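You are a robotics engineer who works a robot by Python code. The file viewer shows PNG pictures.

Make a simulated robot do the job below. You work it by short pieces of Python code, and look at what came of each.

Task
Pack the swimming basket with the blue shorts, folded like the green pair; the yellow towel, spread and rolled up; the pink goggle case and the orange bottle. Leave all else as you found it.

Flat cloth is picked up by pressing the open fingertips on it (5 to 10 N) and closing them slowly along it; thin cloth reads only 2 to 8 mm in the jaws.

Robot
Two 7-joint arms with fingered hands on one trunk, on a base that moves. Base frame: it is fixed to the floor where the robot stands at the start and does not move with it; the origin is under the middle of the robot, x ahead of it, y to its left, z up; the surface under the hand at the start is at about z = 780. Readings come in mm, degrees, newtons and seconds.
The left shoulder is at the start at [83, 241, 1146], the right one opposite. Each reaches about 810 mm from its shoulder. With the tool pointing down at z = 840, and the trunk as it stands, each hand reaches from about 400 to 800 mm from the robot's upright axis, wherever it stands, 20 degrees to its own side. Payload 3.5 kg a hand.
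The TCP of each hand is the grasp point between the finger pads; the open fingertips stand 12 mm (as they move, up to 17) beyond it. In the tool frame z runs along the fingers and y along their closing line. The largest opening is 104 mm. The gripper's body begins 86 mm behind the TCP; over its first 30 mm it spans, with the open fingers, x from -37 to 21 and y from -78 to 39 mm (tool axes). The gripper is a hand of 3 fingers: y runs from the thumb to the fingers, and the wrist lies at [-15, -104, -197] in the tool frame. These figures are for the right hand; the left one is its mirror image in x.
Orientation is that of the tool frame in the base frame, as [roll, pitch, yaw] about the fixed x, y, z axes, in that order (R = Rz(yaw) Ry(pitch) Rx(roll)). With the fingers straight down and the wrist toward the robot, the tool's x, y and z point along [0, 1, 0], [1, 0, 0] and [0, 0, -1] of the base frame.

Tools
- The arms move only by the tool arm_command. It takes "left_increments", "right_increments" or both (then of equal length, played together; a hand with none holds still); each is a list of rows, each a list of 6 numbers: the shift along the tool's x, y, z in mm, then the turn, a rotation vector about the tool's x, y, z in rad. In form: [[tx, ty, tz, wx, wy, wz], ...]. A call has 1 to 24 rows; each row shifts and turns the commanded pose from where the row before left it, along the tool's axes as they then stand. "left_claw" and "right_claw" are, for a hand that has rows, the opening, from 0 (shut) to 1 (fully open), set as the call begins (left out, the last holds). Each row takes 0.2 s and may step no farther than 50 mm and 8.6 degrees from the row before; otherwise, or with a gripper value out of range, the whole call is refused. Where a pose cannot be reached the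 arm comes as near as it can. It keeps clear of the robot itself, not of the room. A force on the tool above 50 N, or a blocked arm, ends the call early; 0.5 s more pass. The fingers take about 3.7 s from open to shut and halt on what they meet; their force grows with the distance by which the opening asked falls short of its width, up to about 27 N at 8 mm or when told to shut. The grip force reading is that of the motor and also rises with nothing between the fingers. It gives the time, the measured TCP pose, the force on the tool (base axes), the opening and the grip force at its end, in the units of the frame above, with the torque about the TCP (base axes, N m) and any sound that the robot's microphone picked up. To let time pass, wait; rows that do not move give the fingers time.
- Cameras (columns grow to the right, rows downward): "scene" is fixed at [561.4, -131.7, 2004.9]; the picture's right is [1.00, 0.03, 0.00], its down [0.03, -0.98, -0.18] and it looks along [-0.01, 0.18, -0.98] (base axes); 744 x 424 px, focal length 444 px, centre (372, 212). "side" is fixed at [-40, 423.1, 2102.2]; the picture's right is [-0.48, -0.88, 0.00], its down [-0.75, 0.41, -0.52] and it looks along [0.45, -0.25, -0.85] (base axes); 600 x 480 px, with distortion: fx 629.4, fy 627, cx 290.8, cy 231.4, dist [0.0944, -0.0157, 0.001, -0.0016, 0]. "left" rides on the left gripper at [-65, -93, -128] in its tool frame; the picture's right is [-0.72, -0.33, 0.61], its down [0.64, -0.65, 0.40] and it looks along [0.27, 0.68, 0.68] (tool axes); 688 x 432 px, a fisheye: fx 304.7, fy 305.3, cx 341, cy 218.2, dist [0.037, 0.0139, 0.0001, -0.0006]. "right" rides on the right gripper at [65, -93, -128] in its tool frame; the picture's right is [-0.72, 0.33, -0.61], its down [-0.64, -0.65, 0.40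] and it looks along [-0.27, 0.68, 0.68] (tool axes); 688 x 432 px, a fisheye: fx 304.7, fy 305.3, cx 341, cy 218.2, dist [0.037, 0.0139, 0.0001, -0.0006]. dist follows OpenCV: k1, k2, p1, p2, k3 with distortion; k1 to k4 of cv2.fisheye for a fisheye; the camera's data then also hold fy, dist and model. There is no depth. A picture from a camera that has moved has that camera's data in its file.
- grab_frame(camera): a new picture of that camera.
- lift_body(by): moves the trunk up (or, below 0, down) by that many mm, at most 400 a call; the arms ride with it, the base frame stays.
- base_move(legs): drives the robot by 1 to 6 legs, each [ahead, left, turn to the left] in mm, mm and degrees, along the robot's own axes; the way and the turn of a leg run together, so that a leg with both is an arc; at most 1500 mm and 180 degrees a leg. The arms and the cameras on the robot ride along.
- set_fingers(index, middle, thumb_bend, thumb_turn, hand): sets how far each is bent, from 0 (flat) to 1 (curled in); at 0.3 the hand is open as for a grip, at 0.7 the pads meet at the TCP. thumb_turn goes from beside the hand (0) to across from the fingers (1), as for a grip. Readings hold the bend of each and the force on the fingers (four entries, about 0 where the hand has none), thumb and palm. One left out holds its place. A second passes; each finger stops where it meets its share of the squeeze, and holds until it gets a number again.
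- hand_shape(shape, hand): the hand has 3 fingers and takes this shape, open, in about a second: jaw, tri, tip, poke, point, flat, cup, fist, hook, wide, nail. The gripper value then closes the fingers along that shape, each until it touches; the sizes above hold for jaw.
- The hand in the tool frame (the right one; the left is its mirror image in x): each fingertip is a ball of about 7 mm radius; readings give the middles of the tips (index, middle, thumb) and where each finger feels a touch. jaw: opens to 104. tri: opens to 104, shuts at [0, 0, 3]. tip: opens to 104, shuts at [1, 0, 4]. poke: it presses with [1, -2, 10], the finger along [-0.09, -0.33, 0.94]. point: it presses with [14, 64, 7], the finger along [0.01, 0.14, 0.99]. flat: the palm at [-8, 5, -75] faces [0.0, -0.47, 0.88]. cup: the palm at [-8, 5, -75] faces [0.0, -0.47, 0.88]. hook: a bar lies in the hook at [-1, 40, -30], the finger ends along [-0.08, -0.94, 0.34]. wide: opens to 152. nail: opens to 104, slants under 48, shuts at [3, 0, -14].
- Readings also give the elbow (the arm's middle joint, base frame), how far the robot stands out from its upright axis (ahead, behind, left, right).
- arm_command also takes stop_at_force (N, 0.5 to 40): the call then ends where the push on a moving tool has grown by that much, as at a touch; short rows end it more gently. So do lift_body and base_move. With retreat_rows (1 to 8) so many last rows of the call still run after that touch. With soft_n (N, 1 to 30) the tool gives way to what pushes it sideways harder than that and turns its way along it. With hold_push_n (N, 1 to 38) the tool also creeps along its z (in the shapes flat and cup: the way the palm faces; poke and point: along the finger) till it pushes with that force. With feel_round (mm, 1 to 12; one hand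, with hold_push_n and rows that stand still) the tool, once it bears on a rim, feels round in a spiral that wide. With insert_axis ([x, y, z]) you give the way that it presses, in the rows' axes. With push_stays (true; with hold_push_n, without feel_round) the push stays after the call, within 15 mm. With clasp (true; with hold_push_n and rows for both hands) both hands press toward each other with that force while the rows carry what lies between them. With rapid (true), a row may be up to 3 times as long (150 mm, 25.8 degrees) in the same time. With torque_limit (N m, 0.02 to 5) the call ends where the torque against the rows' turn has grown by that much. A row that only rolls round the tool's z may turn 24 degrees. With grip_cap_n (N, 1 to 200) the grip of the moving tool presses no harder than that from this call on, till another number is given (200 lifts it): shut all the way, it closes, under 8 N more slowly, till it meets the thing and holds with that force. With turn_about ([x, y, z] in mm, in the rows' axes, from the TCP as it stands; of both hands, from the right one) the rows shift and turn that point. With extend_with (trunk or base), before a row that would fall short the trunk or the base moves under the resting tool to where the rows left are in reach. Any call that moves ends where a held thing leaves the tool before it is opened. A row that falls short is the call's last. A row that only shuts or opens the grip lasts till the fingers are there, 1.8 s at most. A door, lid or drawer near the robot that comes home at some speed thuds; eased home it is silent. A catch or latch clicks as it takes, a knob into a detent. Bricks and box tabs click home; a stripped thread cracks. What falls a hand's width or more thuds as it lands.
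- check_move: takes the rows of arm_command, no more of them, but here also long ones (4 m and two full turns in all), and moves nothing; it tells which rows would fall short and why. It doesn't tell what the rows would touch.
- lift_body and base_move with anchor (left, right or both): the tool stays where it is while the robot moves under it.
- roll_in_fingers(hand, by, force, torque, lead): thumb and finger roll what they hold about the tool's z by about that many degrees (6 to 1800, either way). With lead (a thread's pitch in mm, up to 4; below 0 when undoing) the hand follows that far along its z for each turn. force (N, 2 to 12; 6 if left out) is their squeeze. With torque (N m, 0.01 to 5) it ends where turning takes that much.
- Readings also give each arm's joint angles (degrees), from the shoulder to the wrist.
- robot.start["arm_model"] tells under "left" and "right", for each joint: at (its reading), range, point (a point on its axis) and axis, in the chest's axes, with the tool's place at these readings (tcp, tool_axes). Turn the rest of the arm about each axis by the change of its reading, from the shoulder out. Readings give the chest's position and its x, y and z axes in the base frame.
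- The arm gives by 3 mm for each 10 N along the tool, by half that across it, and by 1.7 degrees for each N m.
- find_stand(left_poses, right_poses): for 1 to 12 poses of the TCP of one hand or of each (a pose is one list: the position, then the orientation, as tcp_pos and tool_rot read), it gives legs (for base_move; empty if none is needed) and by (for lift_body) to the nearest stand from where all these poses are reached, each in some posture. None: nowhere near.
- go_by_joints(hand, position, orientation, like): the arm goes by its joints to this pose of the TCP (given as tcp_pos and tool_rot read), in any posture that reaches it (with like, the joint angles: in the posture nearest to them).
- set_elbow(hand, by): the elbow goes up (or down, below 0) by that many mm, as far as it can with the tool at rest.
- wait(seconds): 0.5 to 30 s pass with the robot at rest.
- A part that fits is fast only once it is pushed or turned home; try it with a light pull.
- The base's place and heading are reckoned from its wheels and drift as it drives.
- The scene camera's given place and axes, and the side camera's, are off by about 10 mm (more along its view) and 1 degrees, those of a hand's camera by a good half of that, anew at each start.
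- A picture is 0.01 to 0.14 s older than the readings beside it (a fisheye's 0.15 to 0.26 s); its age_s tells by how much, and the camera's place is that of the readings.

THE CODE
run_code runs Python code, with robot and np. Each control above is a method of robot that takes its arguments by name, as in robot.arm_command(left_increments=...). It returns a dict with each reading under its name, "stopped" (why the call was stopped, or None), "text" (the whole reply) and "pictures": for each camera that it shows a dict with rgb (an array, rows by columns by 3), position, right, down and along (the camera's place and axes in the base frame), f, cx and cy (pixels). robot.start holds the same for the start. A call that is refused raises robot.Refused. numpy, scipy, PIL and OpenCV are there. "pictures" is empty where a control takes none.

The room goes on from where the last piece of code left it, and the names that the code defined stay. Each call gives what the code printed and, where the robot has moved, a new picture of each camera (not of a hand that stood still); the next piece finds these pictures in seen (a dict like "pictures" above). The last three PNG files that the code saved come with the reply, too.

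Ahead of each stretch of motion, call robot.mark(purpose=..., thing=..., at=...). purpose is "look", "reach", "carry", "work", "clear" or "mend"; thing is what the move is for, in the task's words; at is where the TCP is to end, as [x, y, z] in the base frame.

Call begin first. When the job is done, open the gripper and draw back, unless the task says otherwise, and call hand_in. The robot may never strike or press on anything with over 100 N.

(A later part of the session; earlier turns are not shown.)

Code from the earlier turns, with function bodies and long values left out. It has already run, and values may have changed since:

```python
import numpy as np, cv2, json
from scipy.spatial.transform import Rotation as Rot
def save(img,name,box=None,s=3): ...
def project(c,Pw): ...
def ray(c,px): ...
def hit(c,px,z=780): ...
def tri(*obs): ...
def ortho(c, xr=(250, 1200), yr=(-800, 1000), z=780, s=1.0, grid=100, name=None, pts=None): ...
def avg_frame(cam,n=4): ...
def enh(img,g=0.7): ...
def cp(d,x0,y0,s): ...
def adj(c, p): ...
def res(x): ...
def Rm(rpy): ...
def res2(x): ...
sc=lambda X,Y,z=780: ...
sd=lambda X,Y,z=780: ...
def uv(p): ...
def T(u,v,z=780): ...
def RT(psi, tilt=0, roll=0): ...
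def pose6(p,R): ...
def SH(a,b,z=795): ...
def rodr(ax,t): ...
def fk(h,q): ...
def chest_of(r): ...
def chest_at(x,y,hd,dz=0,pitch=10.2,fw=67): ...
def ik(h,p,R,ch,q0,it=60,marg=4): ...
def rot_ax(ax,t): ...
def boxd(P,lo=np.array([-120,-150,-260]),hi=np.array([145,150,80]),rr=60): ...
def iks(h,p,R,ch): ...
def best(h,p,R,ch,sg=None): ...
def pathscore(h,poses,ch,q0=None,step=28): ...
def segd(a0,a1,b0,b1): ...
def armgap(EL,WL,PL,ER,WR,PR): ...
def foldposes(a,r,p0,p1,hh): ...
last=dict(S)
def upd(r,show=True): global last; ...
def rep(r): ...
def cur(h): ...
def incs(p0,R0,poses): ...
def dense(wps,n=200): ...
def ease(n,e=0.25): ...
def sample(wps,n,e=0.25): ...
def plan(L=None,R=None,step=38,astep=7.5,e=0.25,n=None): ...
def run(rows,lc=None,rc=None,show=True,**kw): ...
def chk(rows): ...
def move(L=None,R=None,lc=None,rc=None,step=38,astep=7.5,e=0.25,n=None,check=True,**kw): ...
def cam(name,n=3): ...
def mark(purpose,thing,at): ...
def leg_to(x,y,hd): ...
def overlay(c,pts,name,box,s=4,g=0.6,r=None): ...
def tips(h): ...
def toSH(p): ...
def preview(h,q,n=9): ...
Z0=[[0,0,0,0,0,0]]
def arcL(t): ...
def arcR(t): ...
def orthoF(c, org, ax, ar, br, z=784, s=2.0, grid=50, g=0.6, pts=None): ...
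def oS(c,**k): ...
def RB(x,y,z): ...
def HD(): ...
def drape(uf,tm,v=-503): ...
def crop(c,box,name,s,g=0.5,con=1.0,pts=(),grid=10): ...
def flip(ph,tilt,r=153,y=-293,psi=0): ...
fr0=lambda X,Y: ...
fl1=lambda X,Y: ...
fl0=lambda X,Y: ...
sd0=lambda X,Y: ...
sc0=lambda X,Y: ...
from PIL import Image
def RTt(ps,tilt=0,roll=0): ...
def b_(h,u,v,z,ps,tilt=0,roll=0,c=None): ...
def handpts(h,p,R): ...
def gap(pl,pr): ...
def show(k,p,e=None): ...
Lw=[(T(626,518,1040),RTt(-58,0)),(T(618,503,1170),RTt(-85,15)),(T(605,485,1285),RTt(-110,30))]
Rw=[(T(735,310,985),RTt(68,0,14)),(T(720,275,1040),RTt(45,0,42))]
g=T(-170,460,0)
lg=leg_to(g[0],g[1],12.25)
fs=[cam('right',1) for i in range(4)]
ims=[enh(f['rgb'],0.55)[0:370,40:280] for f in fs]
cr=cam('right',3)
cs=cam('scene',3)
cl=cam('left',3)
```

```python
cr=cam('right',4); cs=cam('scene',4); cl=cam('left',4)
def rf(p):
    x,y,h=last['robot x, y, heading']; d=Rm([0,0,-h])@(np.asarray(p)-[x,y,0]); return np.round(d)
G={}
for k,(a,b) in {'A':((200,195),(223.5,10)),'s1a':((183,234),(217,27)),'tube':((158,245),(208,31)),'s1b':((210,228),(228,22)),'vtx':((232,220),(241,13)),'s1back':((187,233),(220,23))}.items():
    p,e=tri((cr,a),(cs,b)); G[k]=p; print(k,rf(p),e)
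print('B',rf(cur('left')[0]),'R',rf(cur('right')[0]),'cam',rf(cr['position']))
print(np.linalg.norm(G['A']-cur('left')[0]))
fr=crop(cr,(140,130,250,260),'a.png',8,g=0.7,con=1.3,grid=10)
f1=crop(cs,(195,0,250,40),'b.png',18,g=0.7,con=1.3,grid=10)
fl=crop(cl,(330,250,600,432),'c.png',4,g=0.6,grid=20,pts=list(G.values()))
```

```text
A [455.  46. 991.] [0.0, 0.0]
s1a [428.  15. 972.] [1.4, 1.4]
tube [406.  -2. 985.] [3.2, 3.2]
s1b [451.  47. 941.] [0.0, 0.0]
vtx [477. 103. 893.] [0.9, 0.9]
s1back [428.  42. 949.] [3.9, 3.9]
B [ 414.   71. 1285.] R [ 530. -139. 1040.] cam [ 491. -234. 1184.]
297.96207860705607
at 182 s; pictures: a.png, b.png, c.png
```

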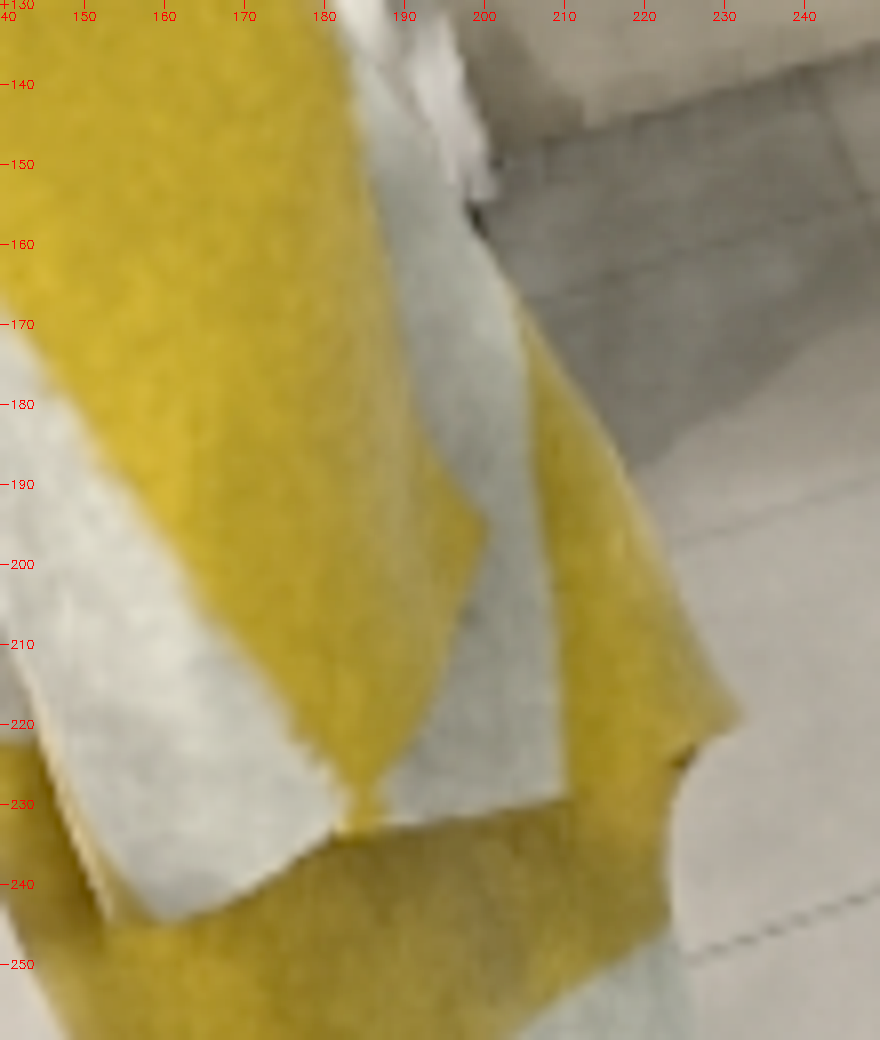

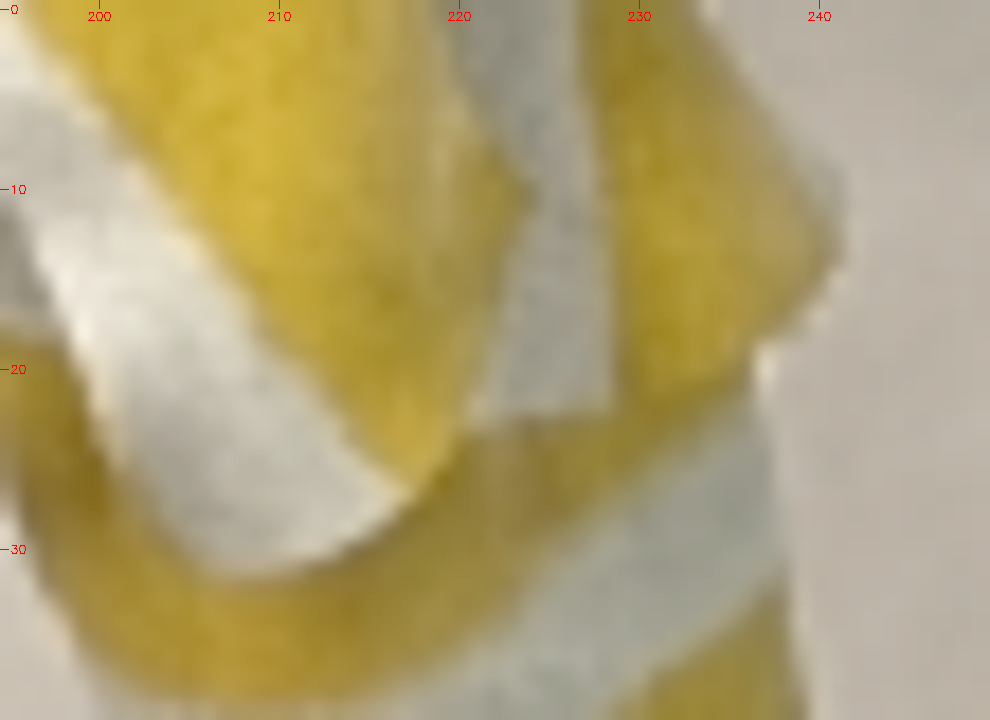

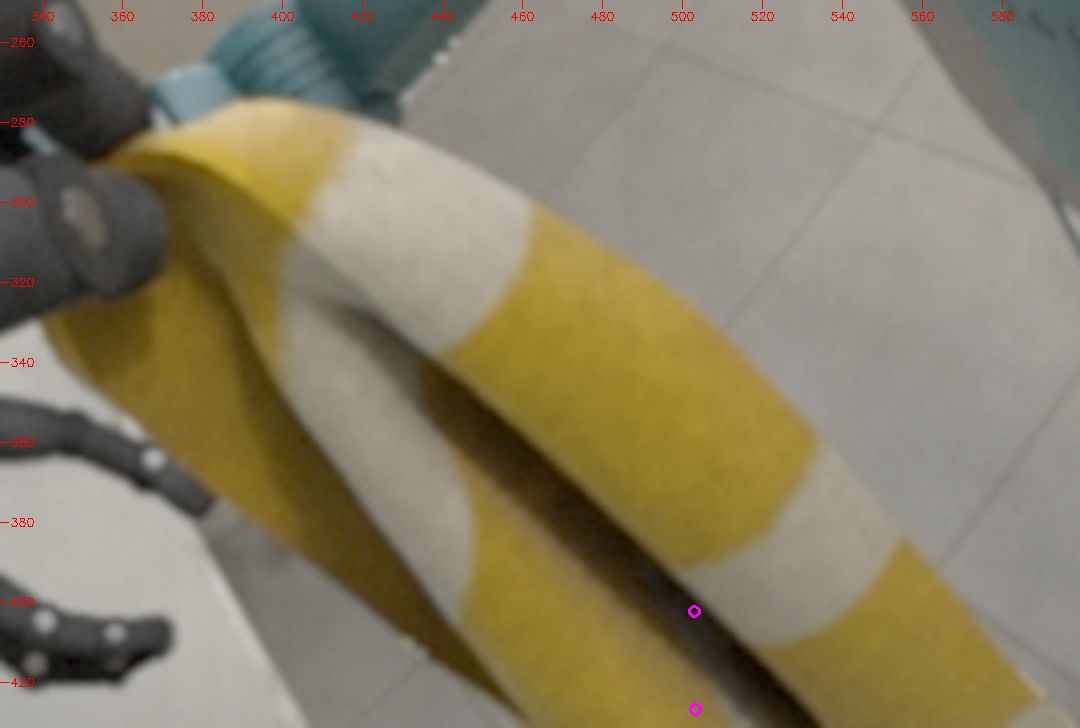

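```python
ch=chest_of(last); hd=last['robot x, y, heading'][2]
def Rup(h,e,spin): return RT(hd+h,90+e)@Rot.from_euler('z',spin,degrees=True).as_matrix()
for j in robot.start['arm_model']['right']['joints'] if 'joints' in robot.start['arm_model']['right'] else []: print(j['range'])
for dz in (0,120):
  for h in (75,100,125):
    for e in (15,35,55):
        out=[]
        for spin in (0,180,150,-150):
            p=RB(445,40,990+dz)
            r=iks('right',p,Rup(h,e,spin),ch)
            if r is None: out.append('none'); continue
            Q,mg,E,W=r; i=mg.argmax(); out.append('%d:%s'%(mg[i],np.round(Q[i]).astype(int).tolist()))
        print(dz,h,e,' | '.join(out))
```

```text
0 75 15 35:[78, 28, -109, 97, 65, 78, -4] | 12:[130, 34, -133, 131, -43, -17, -41] | 5:[134, 22, -141, 139, -26, -51, -74] | 24:[116, 41, -119, 120, 12, 17, -79]
0 75 35 14:[70, 14, -105, 78, 60, 99, 0] | 17:[108, 38, -126, 126, -74, -30, -29] | 12:[109, 29, -132, 131, -51, -58, -74] | 29:[99, 41, -114, 115, 41, 29, -124]
0 75 55 -2:[63, -2, -95, 53, -122, -117, -170] | 29:[85, 36, -112, 115, -101, -42, -17] | 25:[87, 28, -121, 118, -75, -64, -64] | 39:[78, 36, -99, 103, 35, 44, -133]
0 100 15 31:[77, 22, -101, 79, 47, 83, 33] | 33:[85, 42, -78, 110, 127, -42, 125] | 22:[114, 42, -119, 121, -123, -6, -3] | 48:[99, 35, -96, 95, -19, 57, -58]
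0 100 35 12:[71, 9, -103, 65, -124, -103, -149] | 38:[95, 40, -106, 105, 12, 35, -120] | 28:[97, 41, -114, 115, -116, -25, -16] | 54:[86, 33, -92, 90, -6, 60, -79]
0 100 55 0:[61, -5, -90, 47, -124, -116, -139] | 36:[75, 35, -93, 96, 18, 47, -132] | 37:[80, 35, -105, 106, -121, -42, -14] | 42:[84, 26, -102, 81, 17, 72, -105]
0 125 15 17:[70, 8, -83, 53, 25, 97, 70] | 47:[102, 28, -100, 83, -19, 67, -92] | 47:[98, 36, -97, 97, -20, 45, -117] | 24:[109, 14, -116, 64, -2, 91, -80]
0 125 35 6:[65, 0, -86, 45, -139, -107, -112] | 43:[93, 25, -101, 77, -2, 72, -107] | 45:[80, 34, -86, 91, -10, 50, -127] | 17:[93, 13, -102, 57, -1, 98, -83]
0 125 55 0:[60, -10, -84, 39, -127, -115, -109] | 35:[78, 21, -90, 71, 3, 79, -111] | 27:[75, 29, -92, 86, 14, 58, -144] | 8:[78, 8, -87, 48, -1, 106, -84]
120 75 15 30:[99, 31, -113, 113, 83, 74, -10] | 12:[152, 36, -130, 131, -68, -5, 5] | 3:[165, 19, -143, 140, -24, -36, -49] | 23:[140, 40, -122, 120, 20, 23, -66]
120 75 35 33:[77, 21, -94, 98, 65, 81, -5] | 10:[139, 36, -133, 133, -64, -32, -14] | 3:[146, 19, -142, 140, -36, -63, -52] | 22:[128, 40, -124, 121, -119, -32, 58]
120 75 55 15:[70, 6, -86, 80, 57, 98, 1] | 16:[118, 34, -126, 127, -76, -50, -19] | 11:[123, 21, -134, 133, -52, -77, -57] | 28:[109, 37, -116, 116, -115, -45, 38]
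120 100 15 48:[83, 29, -89, 96, 50, 65, 36] | 34:[128, 40, -108, 110, -10, 36, -73] | 21:[122, 46, -104, 123, 133, -13, 116] | 48:[114, 35, -94, 95, -12, 60, -48]
120 100 35 30:[79, 18, -92, 87, 58, 85, 28] | 32:[72, 36, -54, 111, 131, -44, 128] | 20:[126, 40, -124, 123, -97, -27, -13] | 47:[105, 36, -96, 96, 6, 57, -73]
120 100 55 16:[70, 4, -85, 75, -122, -98, -151] | 35:[95, 39, -97, 108, 34, 40, -131] | 24:[112, 35, -121, 120, -93, -47, -22] | 50:[94, 31, -95, 93, 21, 62, -95]
120 125 15 36:[78, 16, -76, 74, 29, 79, 73] | 43:[119, 27, -103, 83, -7, 71, -86] | 45:[117, 36, -101, 98, -9, 47, -110] | 19:[117, 16, -103, 64, -2, 96, -64]
120 125 35 25:[76, 10, -85, 73, -131, -89, -119] | 45:[104, 29, -94, 84, 0, 70, -93] | 45:[103, 37, -96, 99, 8, 46, -124] | 20:[101, 17, -90, 65, 0, 94, -67]
120 125 55 17:[70, 2, -84, 71, -121, -97, -124] | 45:[84, 26, -77, 84, 1, 69, -95] | 45:[80, 33, -78, 99, 9, 46, -127] | 20:[85, 14, -75, 65, 1, 94, -69]
at 182 s; pictures: none, as the robot has not moved
```

```python
CR0,CS0=cr,cs
for k,(a,b) in {'s4t':((175,273),(210,38)),'s4r':((222,245),(236,23)),'s5':((205,319),(225,63))}.items():
    p,e=tri((cr,a),(cs,b)); print(k,rf(p),e)
def slerp(Ra,Rb,t): return Ra@Rot.from_rotvec(t*Rot.from_matrix(Ra.T@Rb).as_rotvec()).as_matrix()
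p0,R0=cur('right')
for h,e in [(115,28),(105,28),(110,22),(100,33)]:
    Rg=Rup(h,e,0); print('---',h,e,np.degrees(Rot.from_matrix(R0.T@Rg).magnitude()).round())
    Rw=[(RB(505,-105,1000),slerp(R0,Rg,0.55)),(RB(465,-42,968),Rg),(RB(436,20,985),Rg),(RB(436,20,1030),Rg)]
    ps,rows=plan(None,Rw,step=30); chk(rows)
    s,qq,ee,ww=pathscore('right',ps['right'],ch,np.array(last['right_joint angles']),step=40)
    print(s, None if qq is None else np.round(qq[::3]).astype(int).tolist())
```

```text
s4t [386.  40. 895.] [0.9, 0.9]
s4r [450. 108. 846.] [1.7, 1.7]
s5 [416. -40. 896.] [2.4, 2.4]
--- 115 28 111.0
every row is in reach
-96.93768323341214 [[72, 11, 1, 84, 75, -117, 13], [131, 48, -124, 87, -6, 52, 149], [116, 55, -111, 91, 0, 49, 134], [92, 56, -91, 91, 9, 51, 114], [80, 51, -88, 87, 24, 61, 92], [75, 41, -92, 78, 36, 78, 74], [68, 27, -88, 64, 38, 95, 66], [67, 15, -90, 57, 40, 104, 58], [70, 14, -94, 65, 43, 98, 51], [74, 17, -94, 73, 46, 94, 50]]
--- 105 28 111.0
every row is in reach
-96.84857230881836 [[72, 11, 1, 84, 75, -117, 13], [132, 49, -125, 89, -7, 51, 149], [117, 56, -112, 94, -1, 45, 133], [92, 59, -91, 96, 10, 45, 111], [86, 54, -96, 93, 33, 57, 80], [75, 45, -92, 85, 39, 72, 65], [71, 31, -95, 72, 44, 92, 53], [69, 19, -97, 65, 46, 101, 44], [72, 17, -100, 73, 49, 96, 37], [76, 20, -100, 80, 52, 92, 35]]
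--- 110 22 106.0
every row is in reach
-96.71715431643031 [[72, 11, 1, 84, 75, -117, 13], [131, 48, -124, 88, -7, 52, 149], [117, 55, -111, 92, -2, 48, 135], [93, 57, -91, 93, 7, 48, 115], [82, 52, -88, 89, 22, 58, 90], [77, 43, -92, 81, 34, 74, 71], [73, 31, -95, 69, 40, 92, 59], [71, 20, -97, 65, 42, 99, 49], [72, 19, -95, 72, 42, 92, 45], [76, 22, -95, 79, 44, 87, 44]]
--- 100 33 115.0
every row is in reach
-96.91387302264518 [[72, 11, 1, 84, 75, -117, 13], [132, 49, -125, 89, -7, 50, 150], [118, 57, -112, 95, -2, 43, 135], [100, 60, -101, 98, 17, 42, 106], [86, 56, -96, 96, 35, 52, 78], [79, 47, -99, 89, 47, 71, 58], [70, 35, -95, 77, 48, 88, 49], [68, 19, -97, 64, 50, 106, 41], [69, 15, -100, 70, 51, 100, 31], [73, 18, -100, 78, 54, 96, 29]]
at 182 s; pictures: scene, side
```

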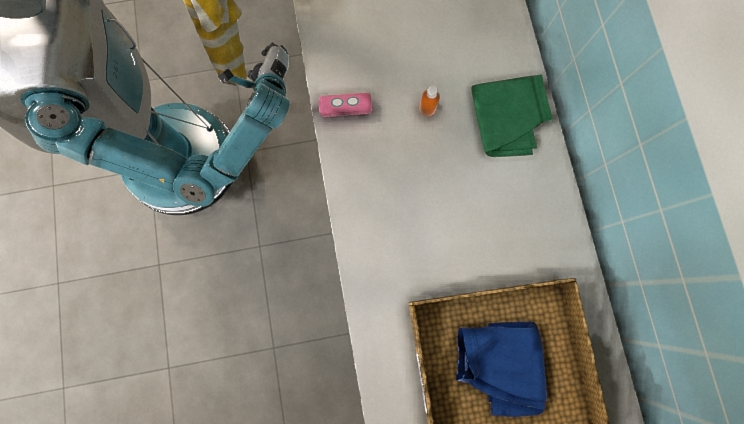

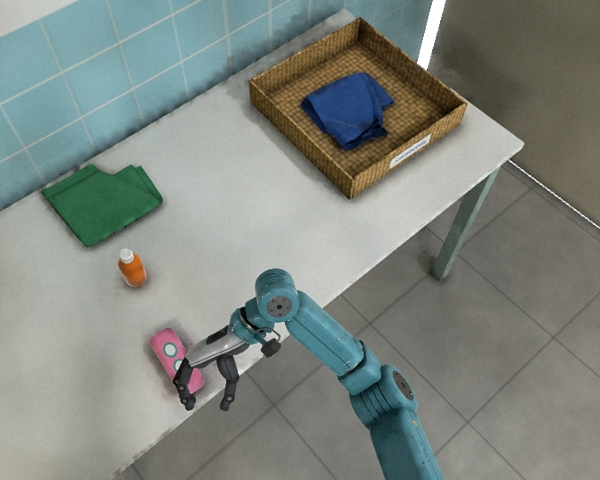

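```python
Rg=Rup(110,26,0)
Rw=[(RB(505,-110,1000),slerp(R0,Rg,0.55)),(RB(465,-50,965),Rg)]
mark('reach','yellow towel',RB(436,25,1010))
r=move(None,Rw,rc=0.45,step=25,astep=6.5)
r=upd(robot.wait(seconds=1),False)
cr=cam('right',4); cs=cam('scene',4)
overlay(cr,list(G.values()),'a.png',(0,0,688,432),s=2,g=0.55)
```

```text
every row is in reach
t 187.0 stopped: None
  left [131.5, 574.3, 1284.8] [150.3, 0.0, -8.5] F [0.4, 1.8, -0.2] open 0.0 grip 26.7 q [109.0, 14.0, -21.0, 73.0, 122.0, -104.0, -21.0]
  right [206.1, 466.4, 965.3] [64.0, 0.0, -148.0] F [-0.4, -2.1, -4.2] open 45.7 grip 0.1 q [39.0, -4.0, -10.0, 59.0, 154.0, -99.0, -84.0]
  >> right joints allow a turn about the tool's z of: [240.0, -20.0]
at 188 s; pictures: scene, right, side, a.png
```

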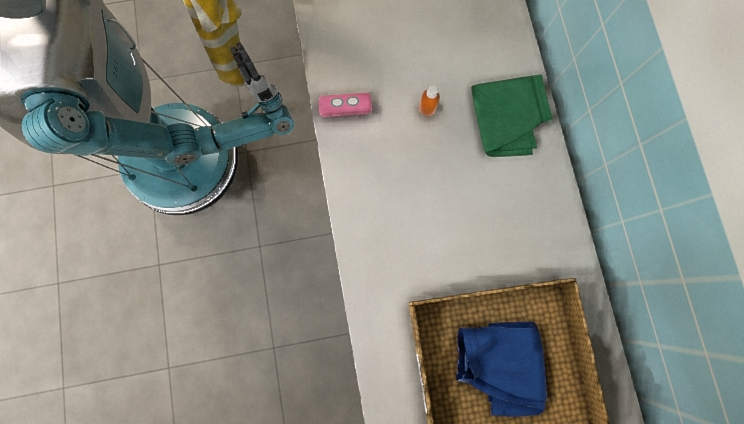

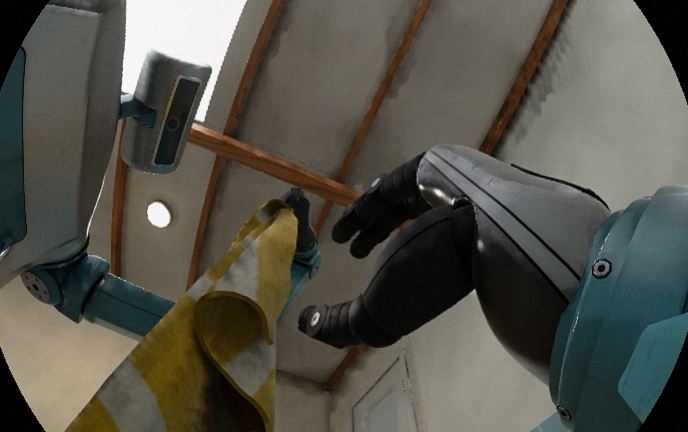

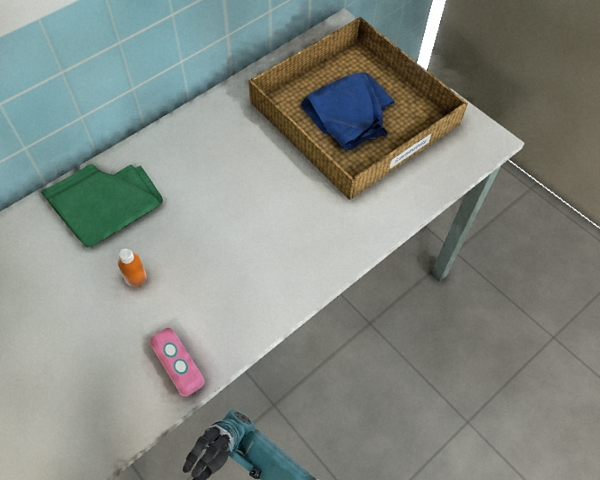

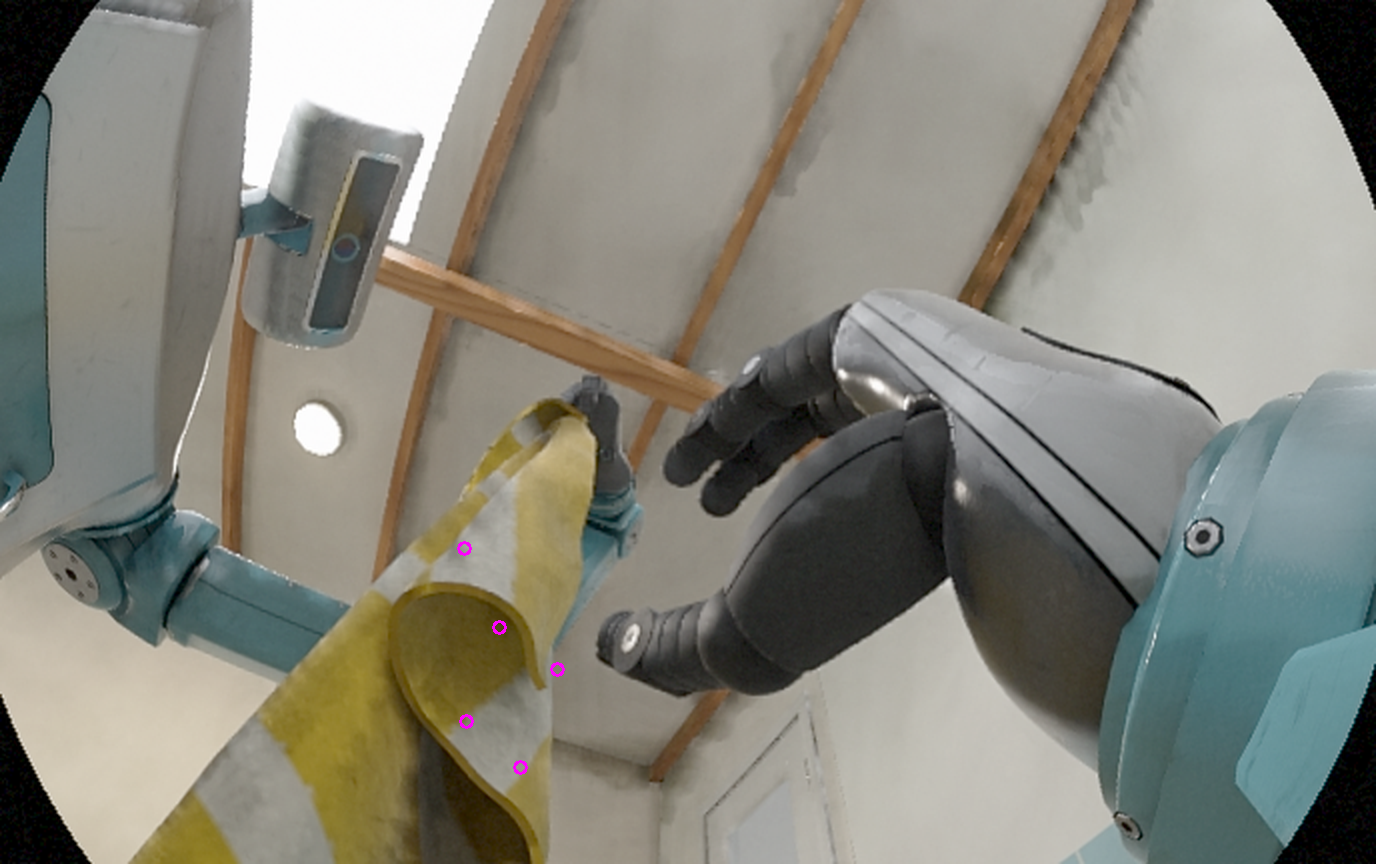

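```python
cr=cam('right',8); cs=cam('scene',4)
fr=crop(cr,(180,240,320,420),'a.png',6,g=0.5,con=1.3,grid=10)
f1=crop(cs,(185,0,265,70),'b.png',12,g=0.7,con=1.3,grid=10)
print(rf(cr['position']))
```

```text
[ 431. -146.  820.]
at 188 s; pictures: a.png, b.png
```

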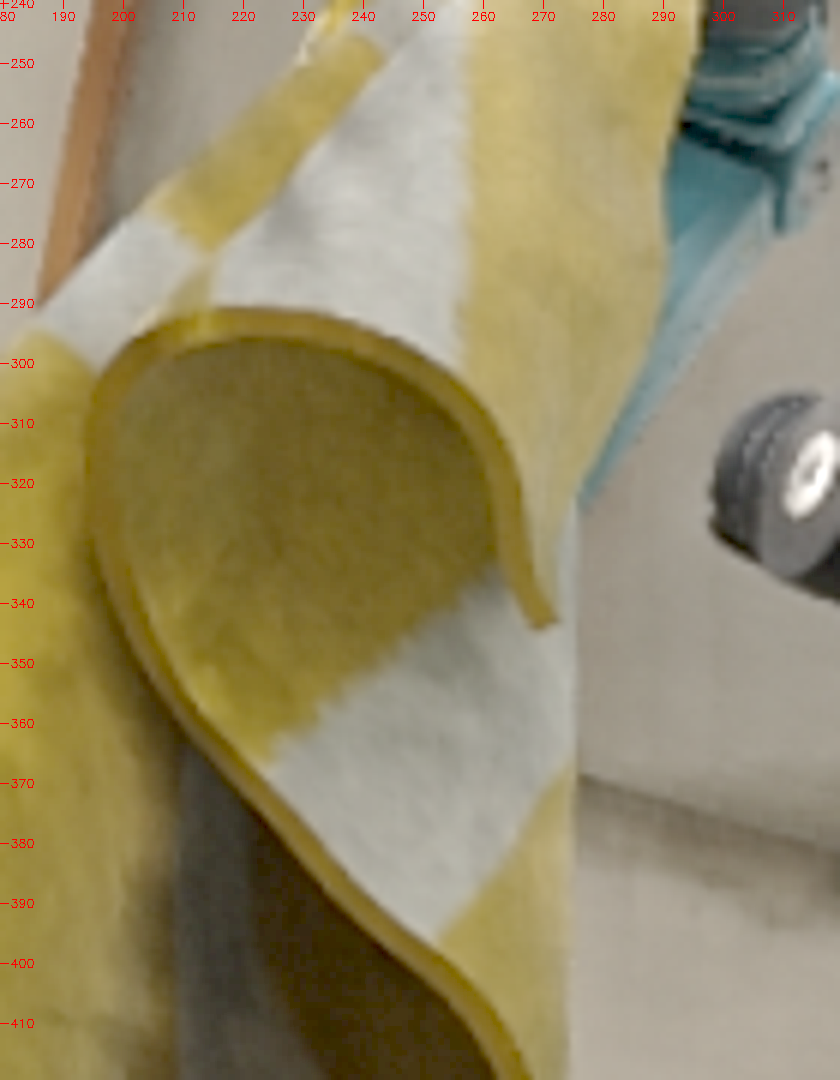

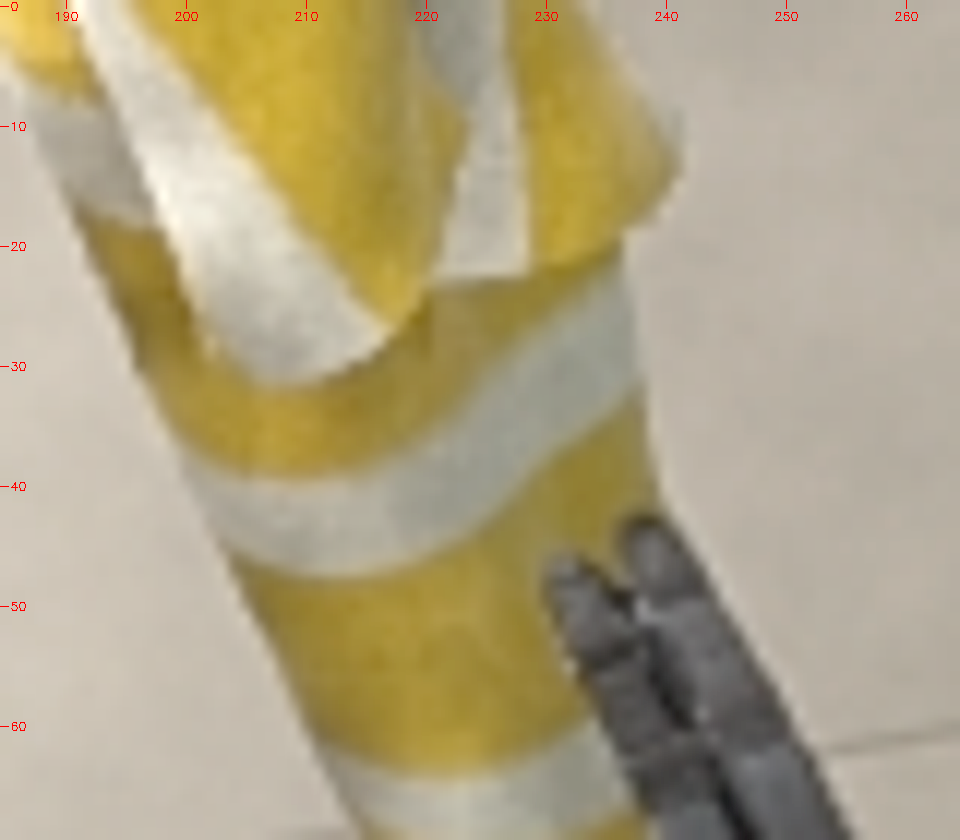

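```python
G={}
for k,(a,b) in {'A':((200,195),(272,343)),'s1a':((183,234),(256,299)),'s1b':((155,244),(214,291)),'s2a':((187,233),(224,368)),'s2b':((210,229),(252,396))}.items():
    p,e=tri((CR0,a),(cr,b)); G[k]=p; print(k,rf(p),e)
# free short edge: match silhouette points by epipolar search
def match(c1,p1,c2,poly):
    poly=np.array(poly,float); bst=None
    for i in range(len(poly)-1):
        for t in np.linspace(0,1,40):
            q=poly[i]*(1-t)+poly[i+1]*t; p,e=tri((c1,p1),(c2,q))
            d=np.linalg.norm(np.cross(p-c1['position'],ray(c1,p1)))
            if bst is None or d<bst[0]: bst=(d,p,q)
    return bst
for p1 in [(197,207),(193,218),(188,226)]:
    d,p,q=match(CR0,p1,cr,[(272,343),(268,333),(266,320),(262,307),(256,299)]); print('long',rf(p),round(d,2),q.round())
for p1 in [(192,182),(187,160),(182,135),(165,95)]:
    d,p,q=match(CR0,p1,cr,[(272,343),(272,330),(277,320),(284,305),(290,285),(291,265),(296,245)]); print('short',rf(p),round(d,2),q.round())
print([rf(t) for t in tips('right')], np.linalg.norm(G['A']-cur('left')[0]))
```

```text
A [454.  53. 986.] [0.7, 0.7]
s1a [429.   7. 980.] [0.0, 0.0]
s1b [397.  11. 976.] [1.6, 1.6]
s2a [423.  48. 944.] [0.6, 0.6]
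s2b [449.  54. 933.] [0.3, 0.3]
long [448.  40. 981.] 0.0 [269. 336.]
long [442.  25. 980.] 0.04 [266. 322.]
long [435.  14. 981.] 0.04 [262. 308.]
short [ 451.   58. 1002.] 0.01 [272. 331.]
short [ 454.   62. 1027.] 0.0 [279. 315.]
short [ 457.   70. 1053.] 0.02 [284. 304.]
short [ 453.   64. 1100.] 0.01 [291. 273.]
[array([463., -60., 994.]), array([478., -55., 995.]), array([460., -35., 938.])] 302.1666560163928
at 188 s; pictures: none, as the robot has not moved
```

```python
th=np.array([0,-30,2.7])
def tcp_for(P,R): return RB(*P)-R@th
for h,e in [(135,24),(128,24),(120,24),(135,15),(128,18),(120,30)]:
    Rg=Rup(h,e,0); print('---',h,e)
    Rw=[(tcp_for((452,5,950),Rg),Rg),(tcp_for((433,42,963),Rg),Rg),(tcp_for((433,43,1001),Rg),Rg),(RB(433,43,1001)+Rg@[0,8,0],Rg)]
    ps,rows=plan(None,Rw,step=15,astep=4); chk(rows)
    m,q,E,W=best('right',Rw[1][0],Rg,ch,-1); print(round(m),q.round())
print(robot.start['arm_model']['right'].keys() if hasattr(robot.start['arm_model']['right'],'keys') else robot.start['arm_model']['right'])
print(robot.start['arm_model']['right'].get('range'))
```

```text
--- 135 24
every row is in reach
6 [  66.   -1.  -76.   39. -155. -109.  -97.]
--- 128 24
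every row is in reach
11 [  67.    5.  -82.   49. -150. -103. -108.]
--- 120 24
every row is in reach
15 [  71.   11.  -93.   58. -140. -100. -122.]
--- 135 15
every row is in reach
8 [  73.    2.  -86.   43. -153. -107. -101.]
--- 128 18
every row is in reach
14 [  71.    8.  -87.   52. -150. -101. -110.]
--- 120 30
every row is in reach
11 [  69.    8.  -93.   55. -137. -104. -121.]
dict_keys(['at', 'range', 'point', 'axis', 'slides', 'tcp', 'tool_axes'])
[[-66.0, 170.0], [-23.0, 147.0], [-147.0, 147.0], [2.0, 144.0], [-164.0, 164.0], [-115.0, 115.0], [-172.0, 172.0]]
at 188 s; pictures: scene, side
```

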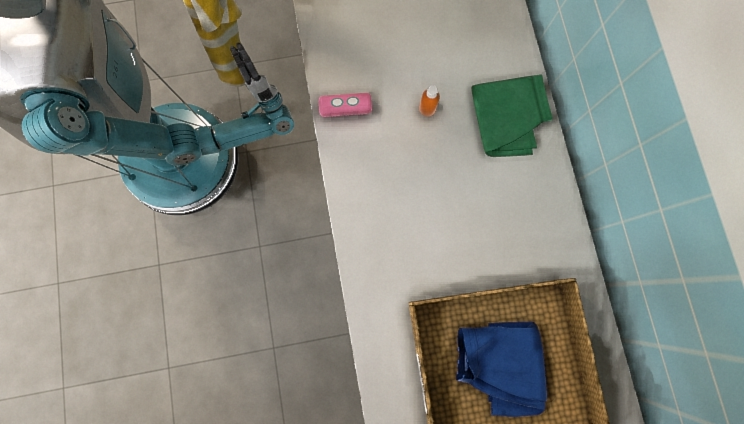

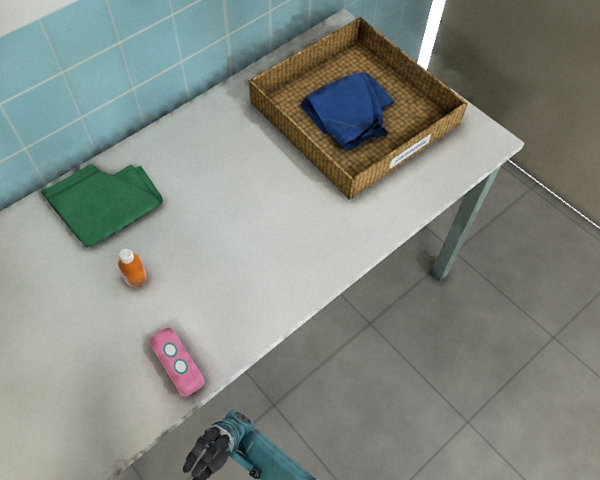

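```python
th=np.array([0,-35,2.7]); Rg=Rup(128,22,0)
Rw=[(tcp_for((452,8,950),Rg),Rup(123,23,0)),(tcp_for((434,40,962),Rg),Rg)]
r=move(None,Rw,rc=0.54,step=14,astep=4)
cr=cam('right',4); cs=cam('scene',4)
print([rf(t) for t in tips('right')])
fr=crop(cr,(200,170,420,400),'a.png',4.5,g=0.5,con=1.3,grid=20,pts=[G['A'],G['s1a']])
f1=crop(cs,(185,0,265,70),'b.png',12,g=0.7,con=1.3,grid=10)
```

```text
every row is in reach
t 190.5 stopped: None
  left [131.7, 574.4, 1284.7] [150.3, 0.0, -8.5] F [0.3, 2.1, -1.0] open 0.0 grip 26.8 q [109.0, 14.0, -21.0, 73.0, 122.0, -104.0, -21.0]
  right [169.0, 537.2, 993.4] [68.0, -0.3, -130.0] F [0.3, -1.9, -3.9] open 54.2 grip 0.1 q [50.0, -6.0, -31.0, 51.0, 163.0, -99.0, -83.0]
  >> right joints allow a turn about the tool's z of: [220.0, -10.0]
[array([ 445.,   16., 1027.]), array([ 459.,   27., 1027.]), array([434.,  41., 961.])]
at 191 s; pictures: scene, right, side, a.png, b.png
```

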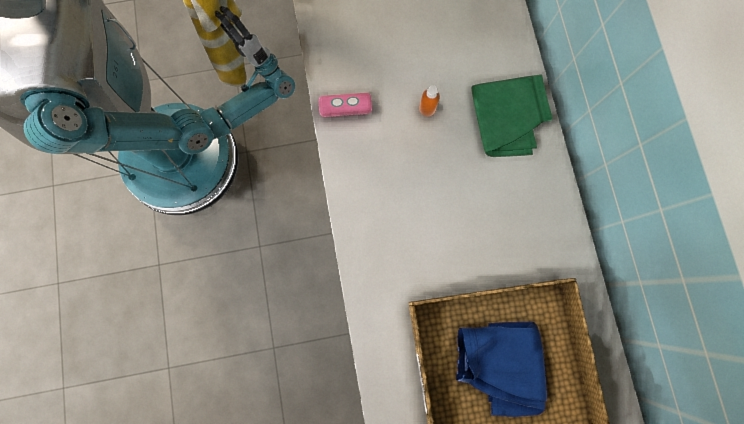

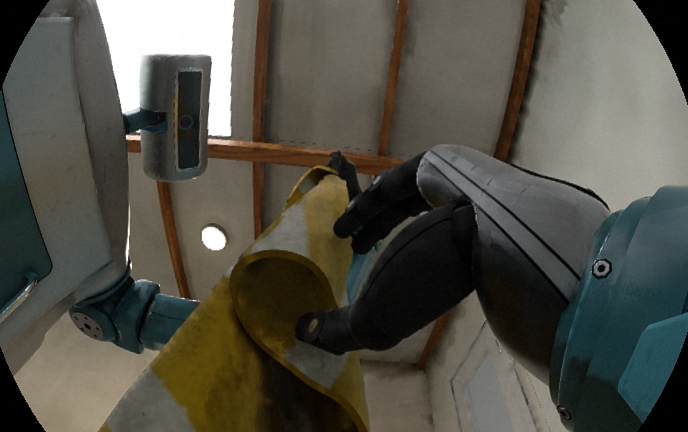

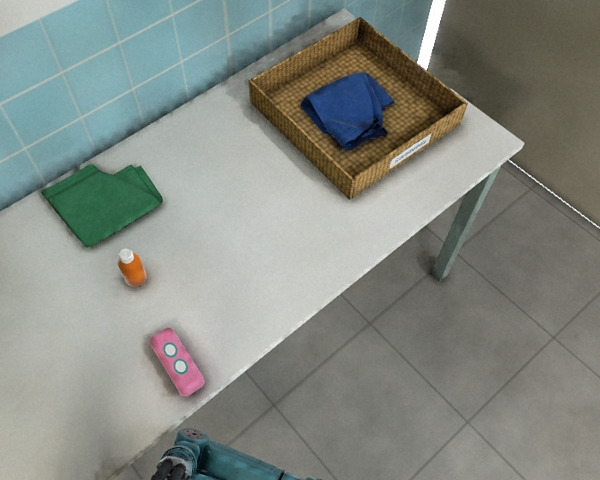

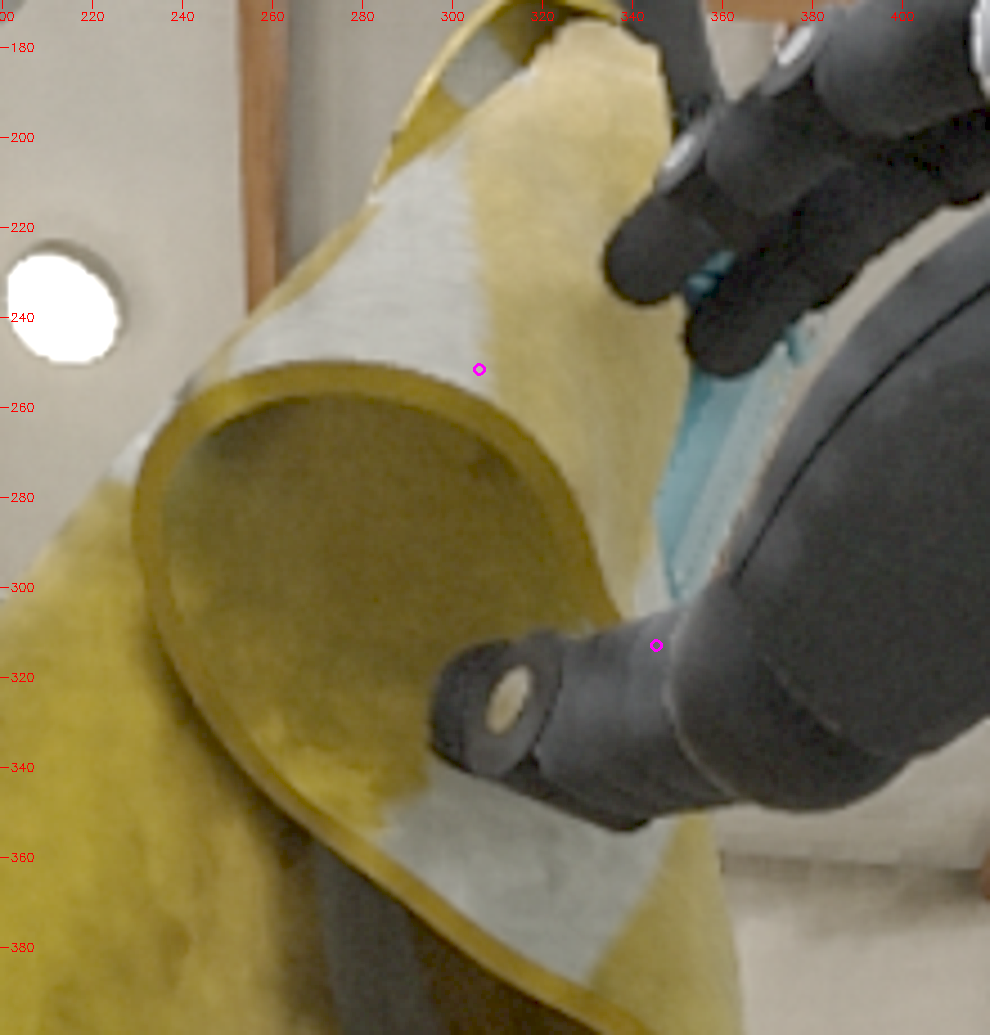

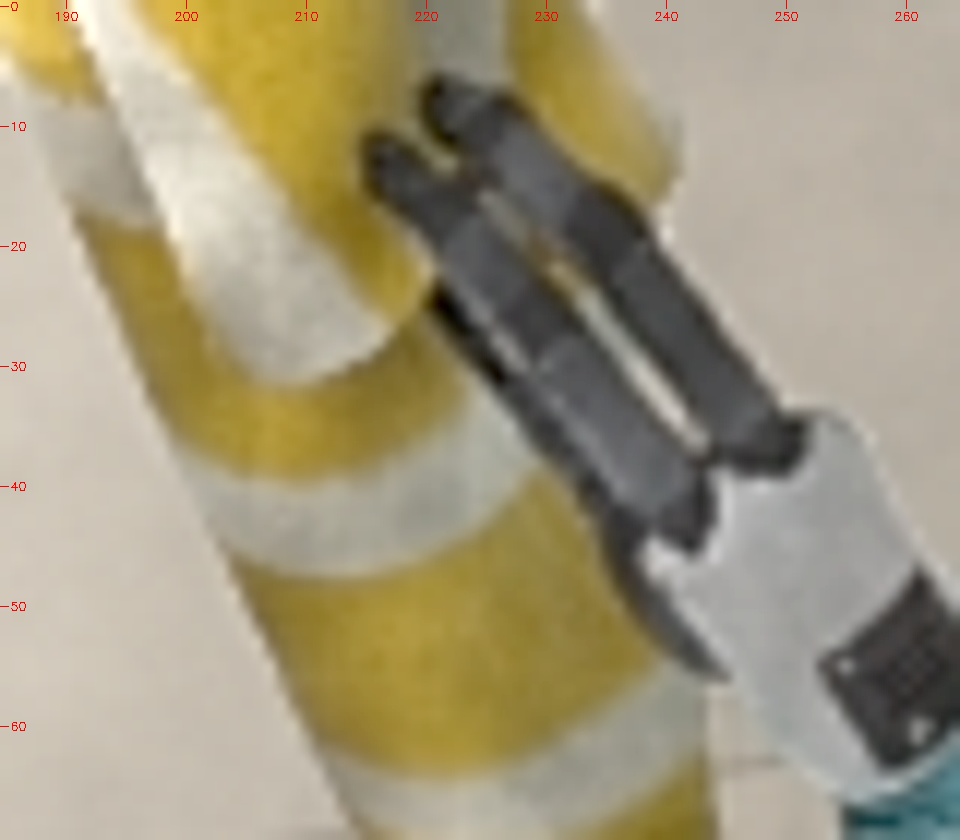

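```python
p=rf(cur('right')[0]); print(p)
r=move(None,[(RB(p[0]-5,p[1]+5,p[2]+28),Rg)],rc=0.33,n=5)
cr=cam('right',3); cs=cam('scene',3)
print([rf(t) for t in tips('right')])
fr=crop(cr,(200,170,420,400),'a.png',4.5,g=0.5,con=1.3,grid=20)
f1=crop(cs,(185,0,265,70),'b.png',12,g=0.7,con=1.3,grid=10)
```

```text
[443.  27. 993.]
every row is in reach
t 192.3 stopped: None
  left [131.7, 574.3, 1284.7] [150.3, 0.0, -8.5] F [0.1, 2.0, -1.1] open 0.0 grip 26.9 q [109.0, 14.0, -21.0, 73.0, 122.0, -104.0, -21.0]
  right [163.6, 540.4, 1021.2] [67.7, 0.0, -130.0] F [0.1, -1.8, -4.1] open 21.1 grip 3.0 q [48.0, -5.0, -30.0, 59.0, 163.0, -93.0, -81.0]
  >> right joints allow a turn about the tool's z of: [230.0, -20.0]
[array([ 435.,   26., 1034.]), array([ 450.,   36., 1037.]), array([ 434.,   36., 1009.])]
at 193 s; pictures: scene, right, side, a.png, b.png
```

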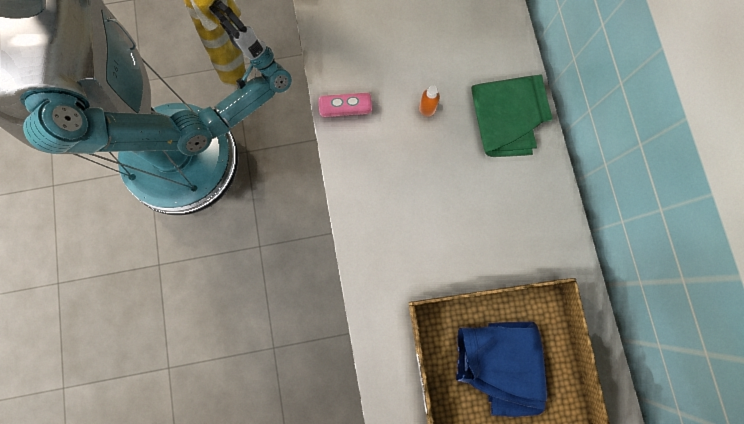

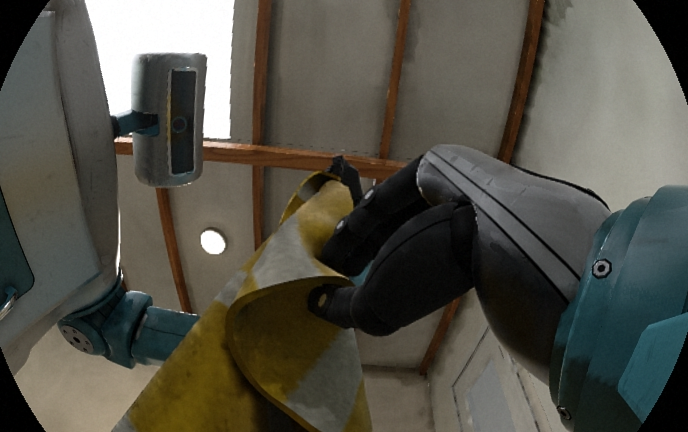

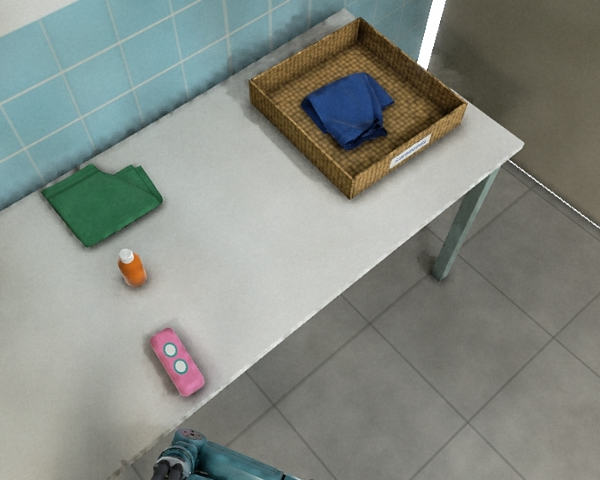

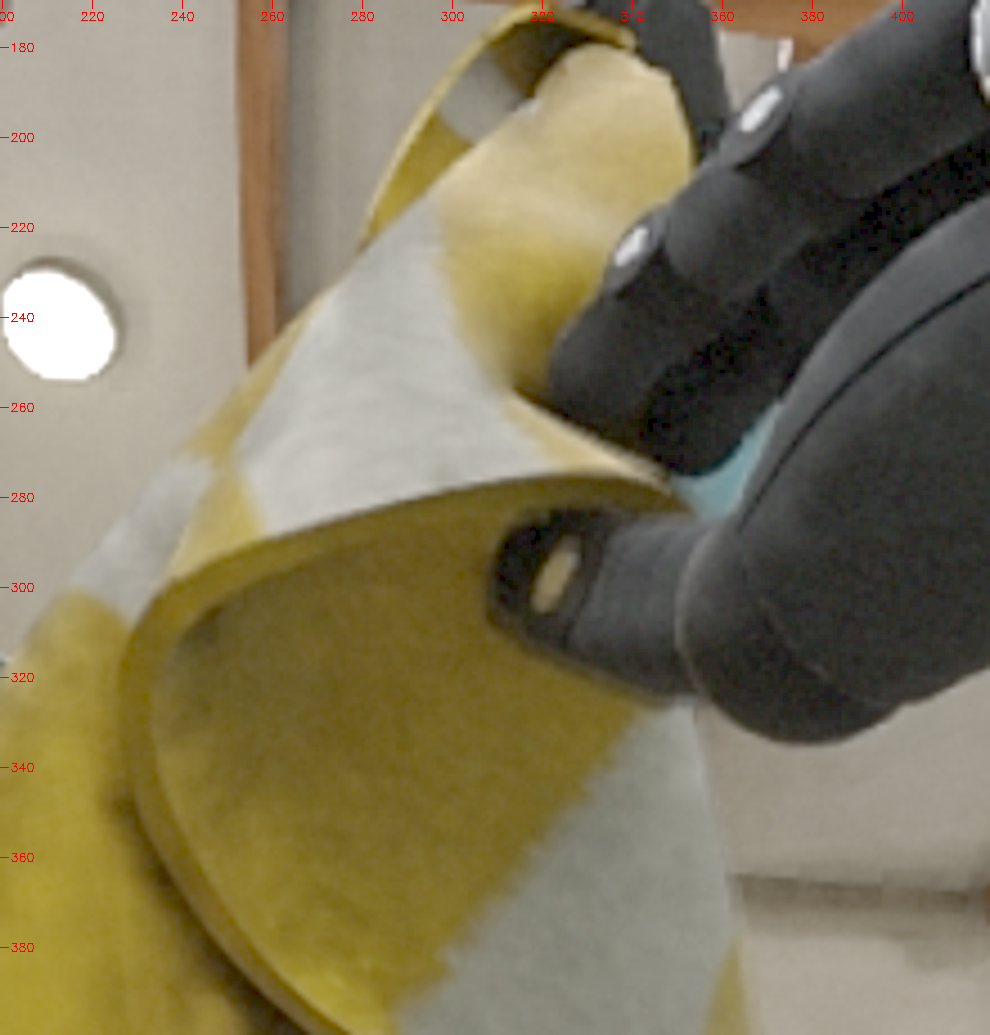

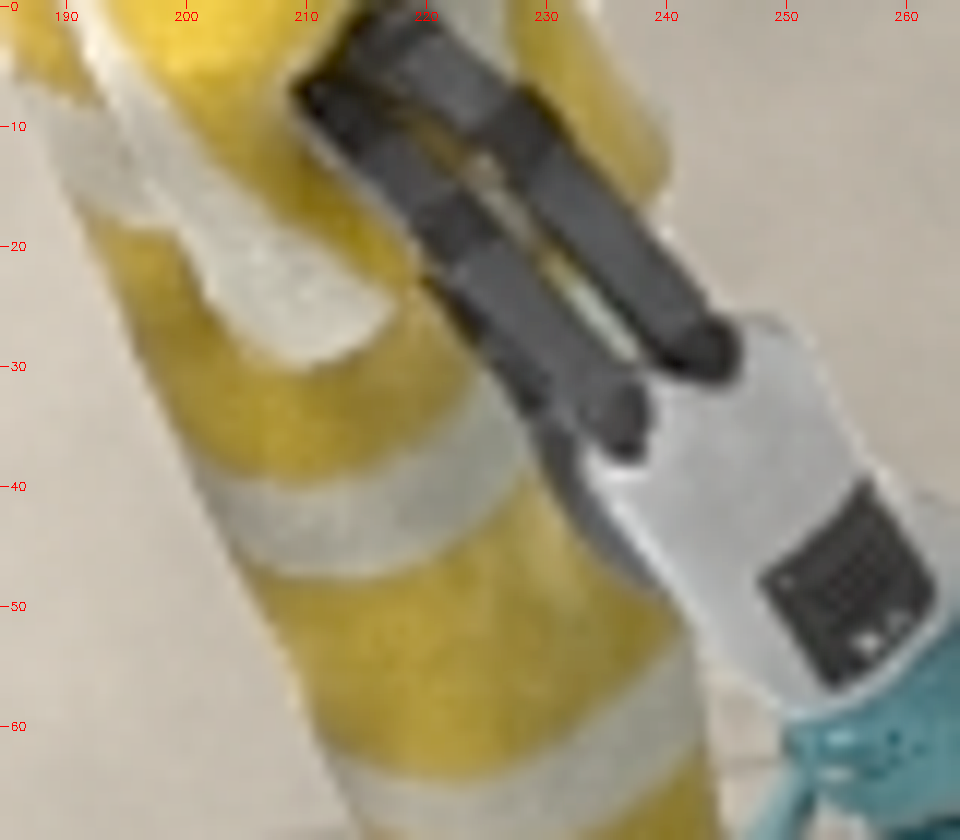

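```python
mark('work','yellow towel',cur('right')[0])
r=upd(robot.arm_command(right_increments=[[0,0,1,0,0,0]]*2+Z0*3,right_claw=0))
print(last['right_fingertips'],last['right_finger forces'])
cr=cam('right',3)
fr=crop(cr,(200,170,420,400),'a.png',4.5,g=0.5,con=1.3,grid=20)
```

```text
t 195.2 stopped: None
  left [131.7, 574.4, 1284.7] [150.3, 0.0, -8.5] F [0.1, 2.0, -0.6] open 0.0 grip 27.0 q [109.0, 14.0, -21.0, 73.0, 122.0, -104.0, -21.0]
  right [161.6, 542.3, 1021.9] [67.7, 0.0, -130.0] F [0.0, -2.0, -4.0] open 3.6 grip 27.2 q [48.0, -6.0, -30.0, 60.0, 162.0, -92.0, -81.0]
  >> right joints allow a turn about the tool's z of: [230.0, -20.0]
[[7.6, 6.2, 3.2], [-11.3, 4.8, 3.1], [0.9, -6.6, 0.7]] [0.1, 0.1, 0.0, 0.0, 0.1, 0.1]
at 196 s; pictures: scene, right, side, a.png
```

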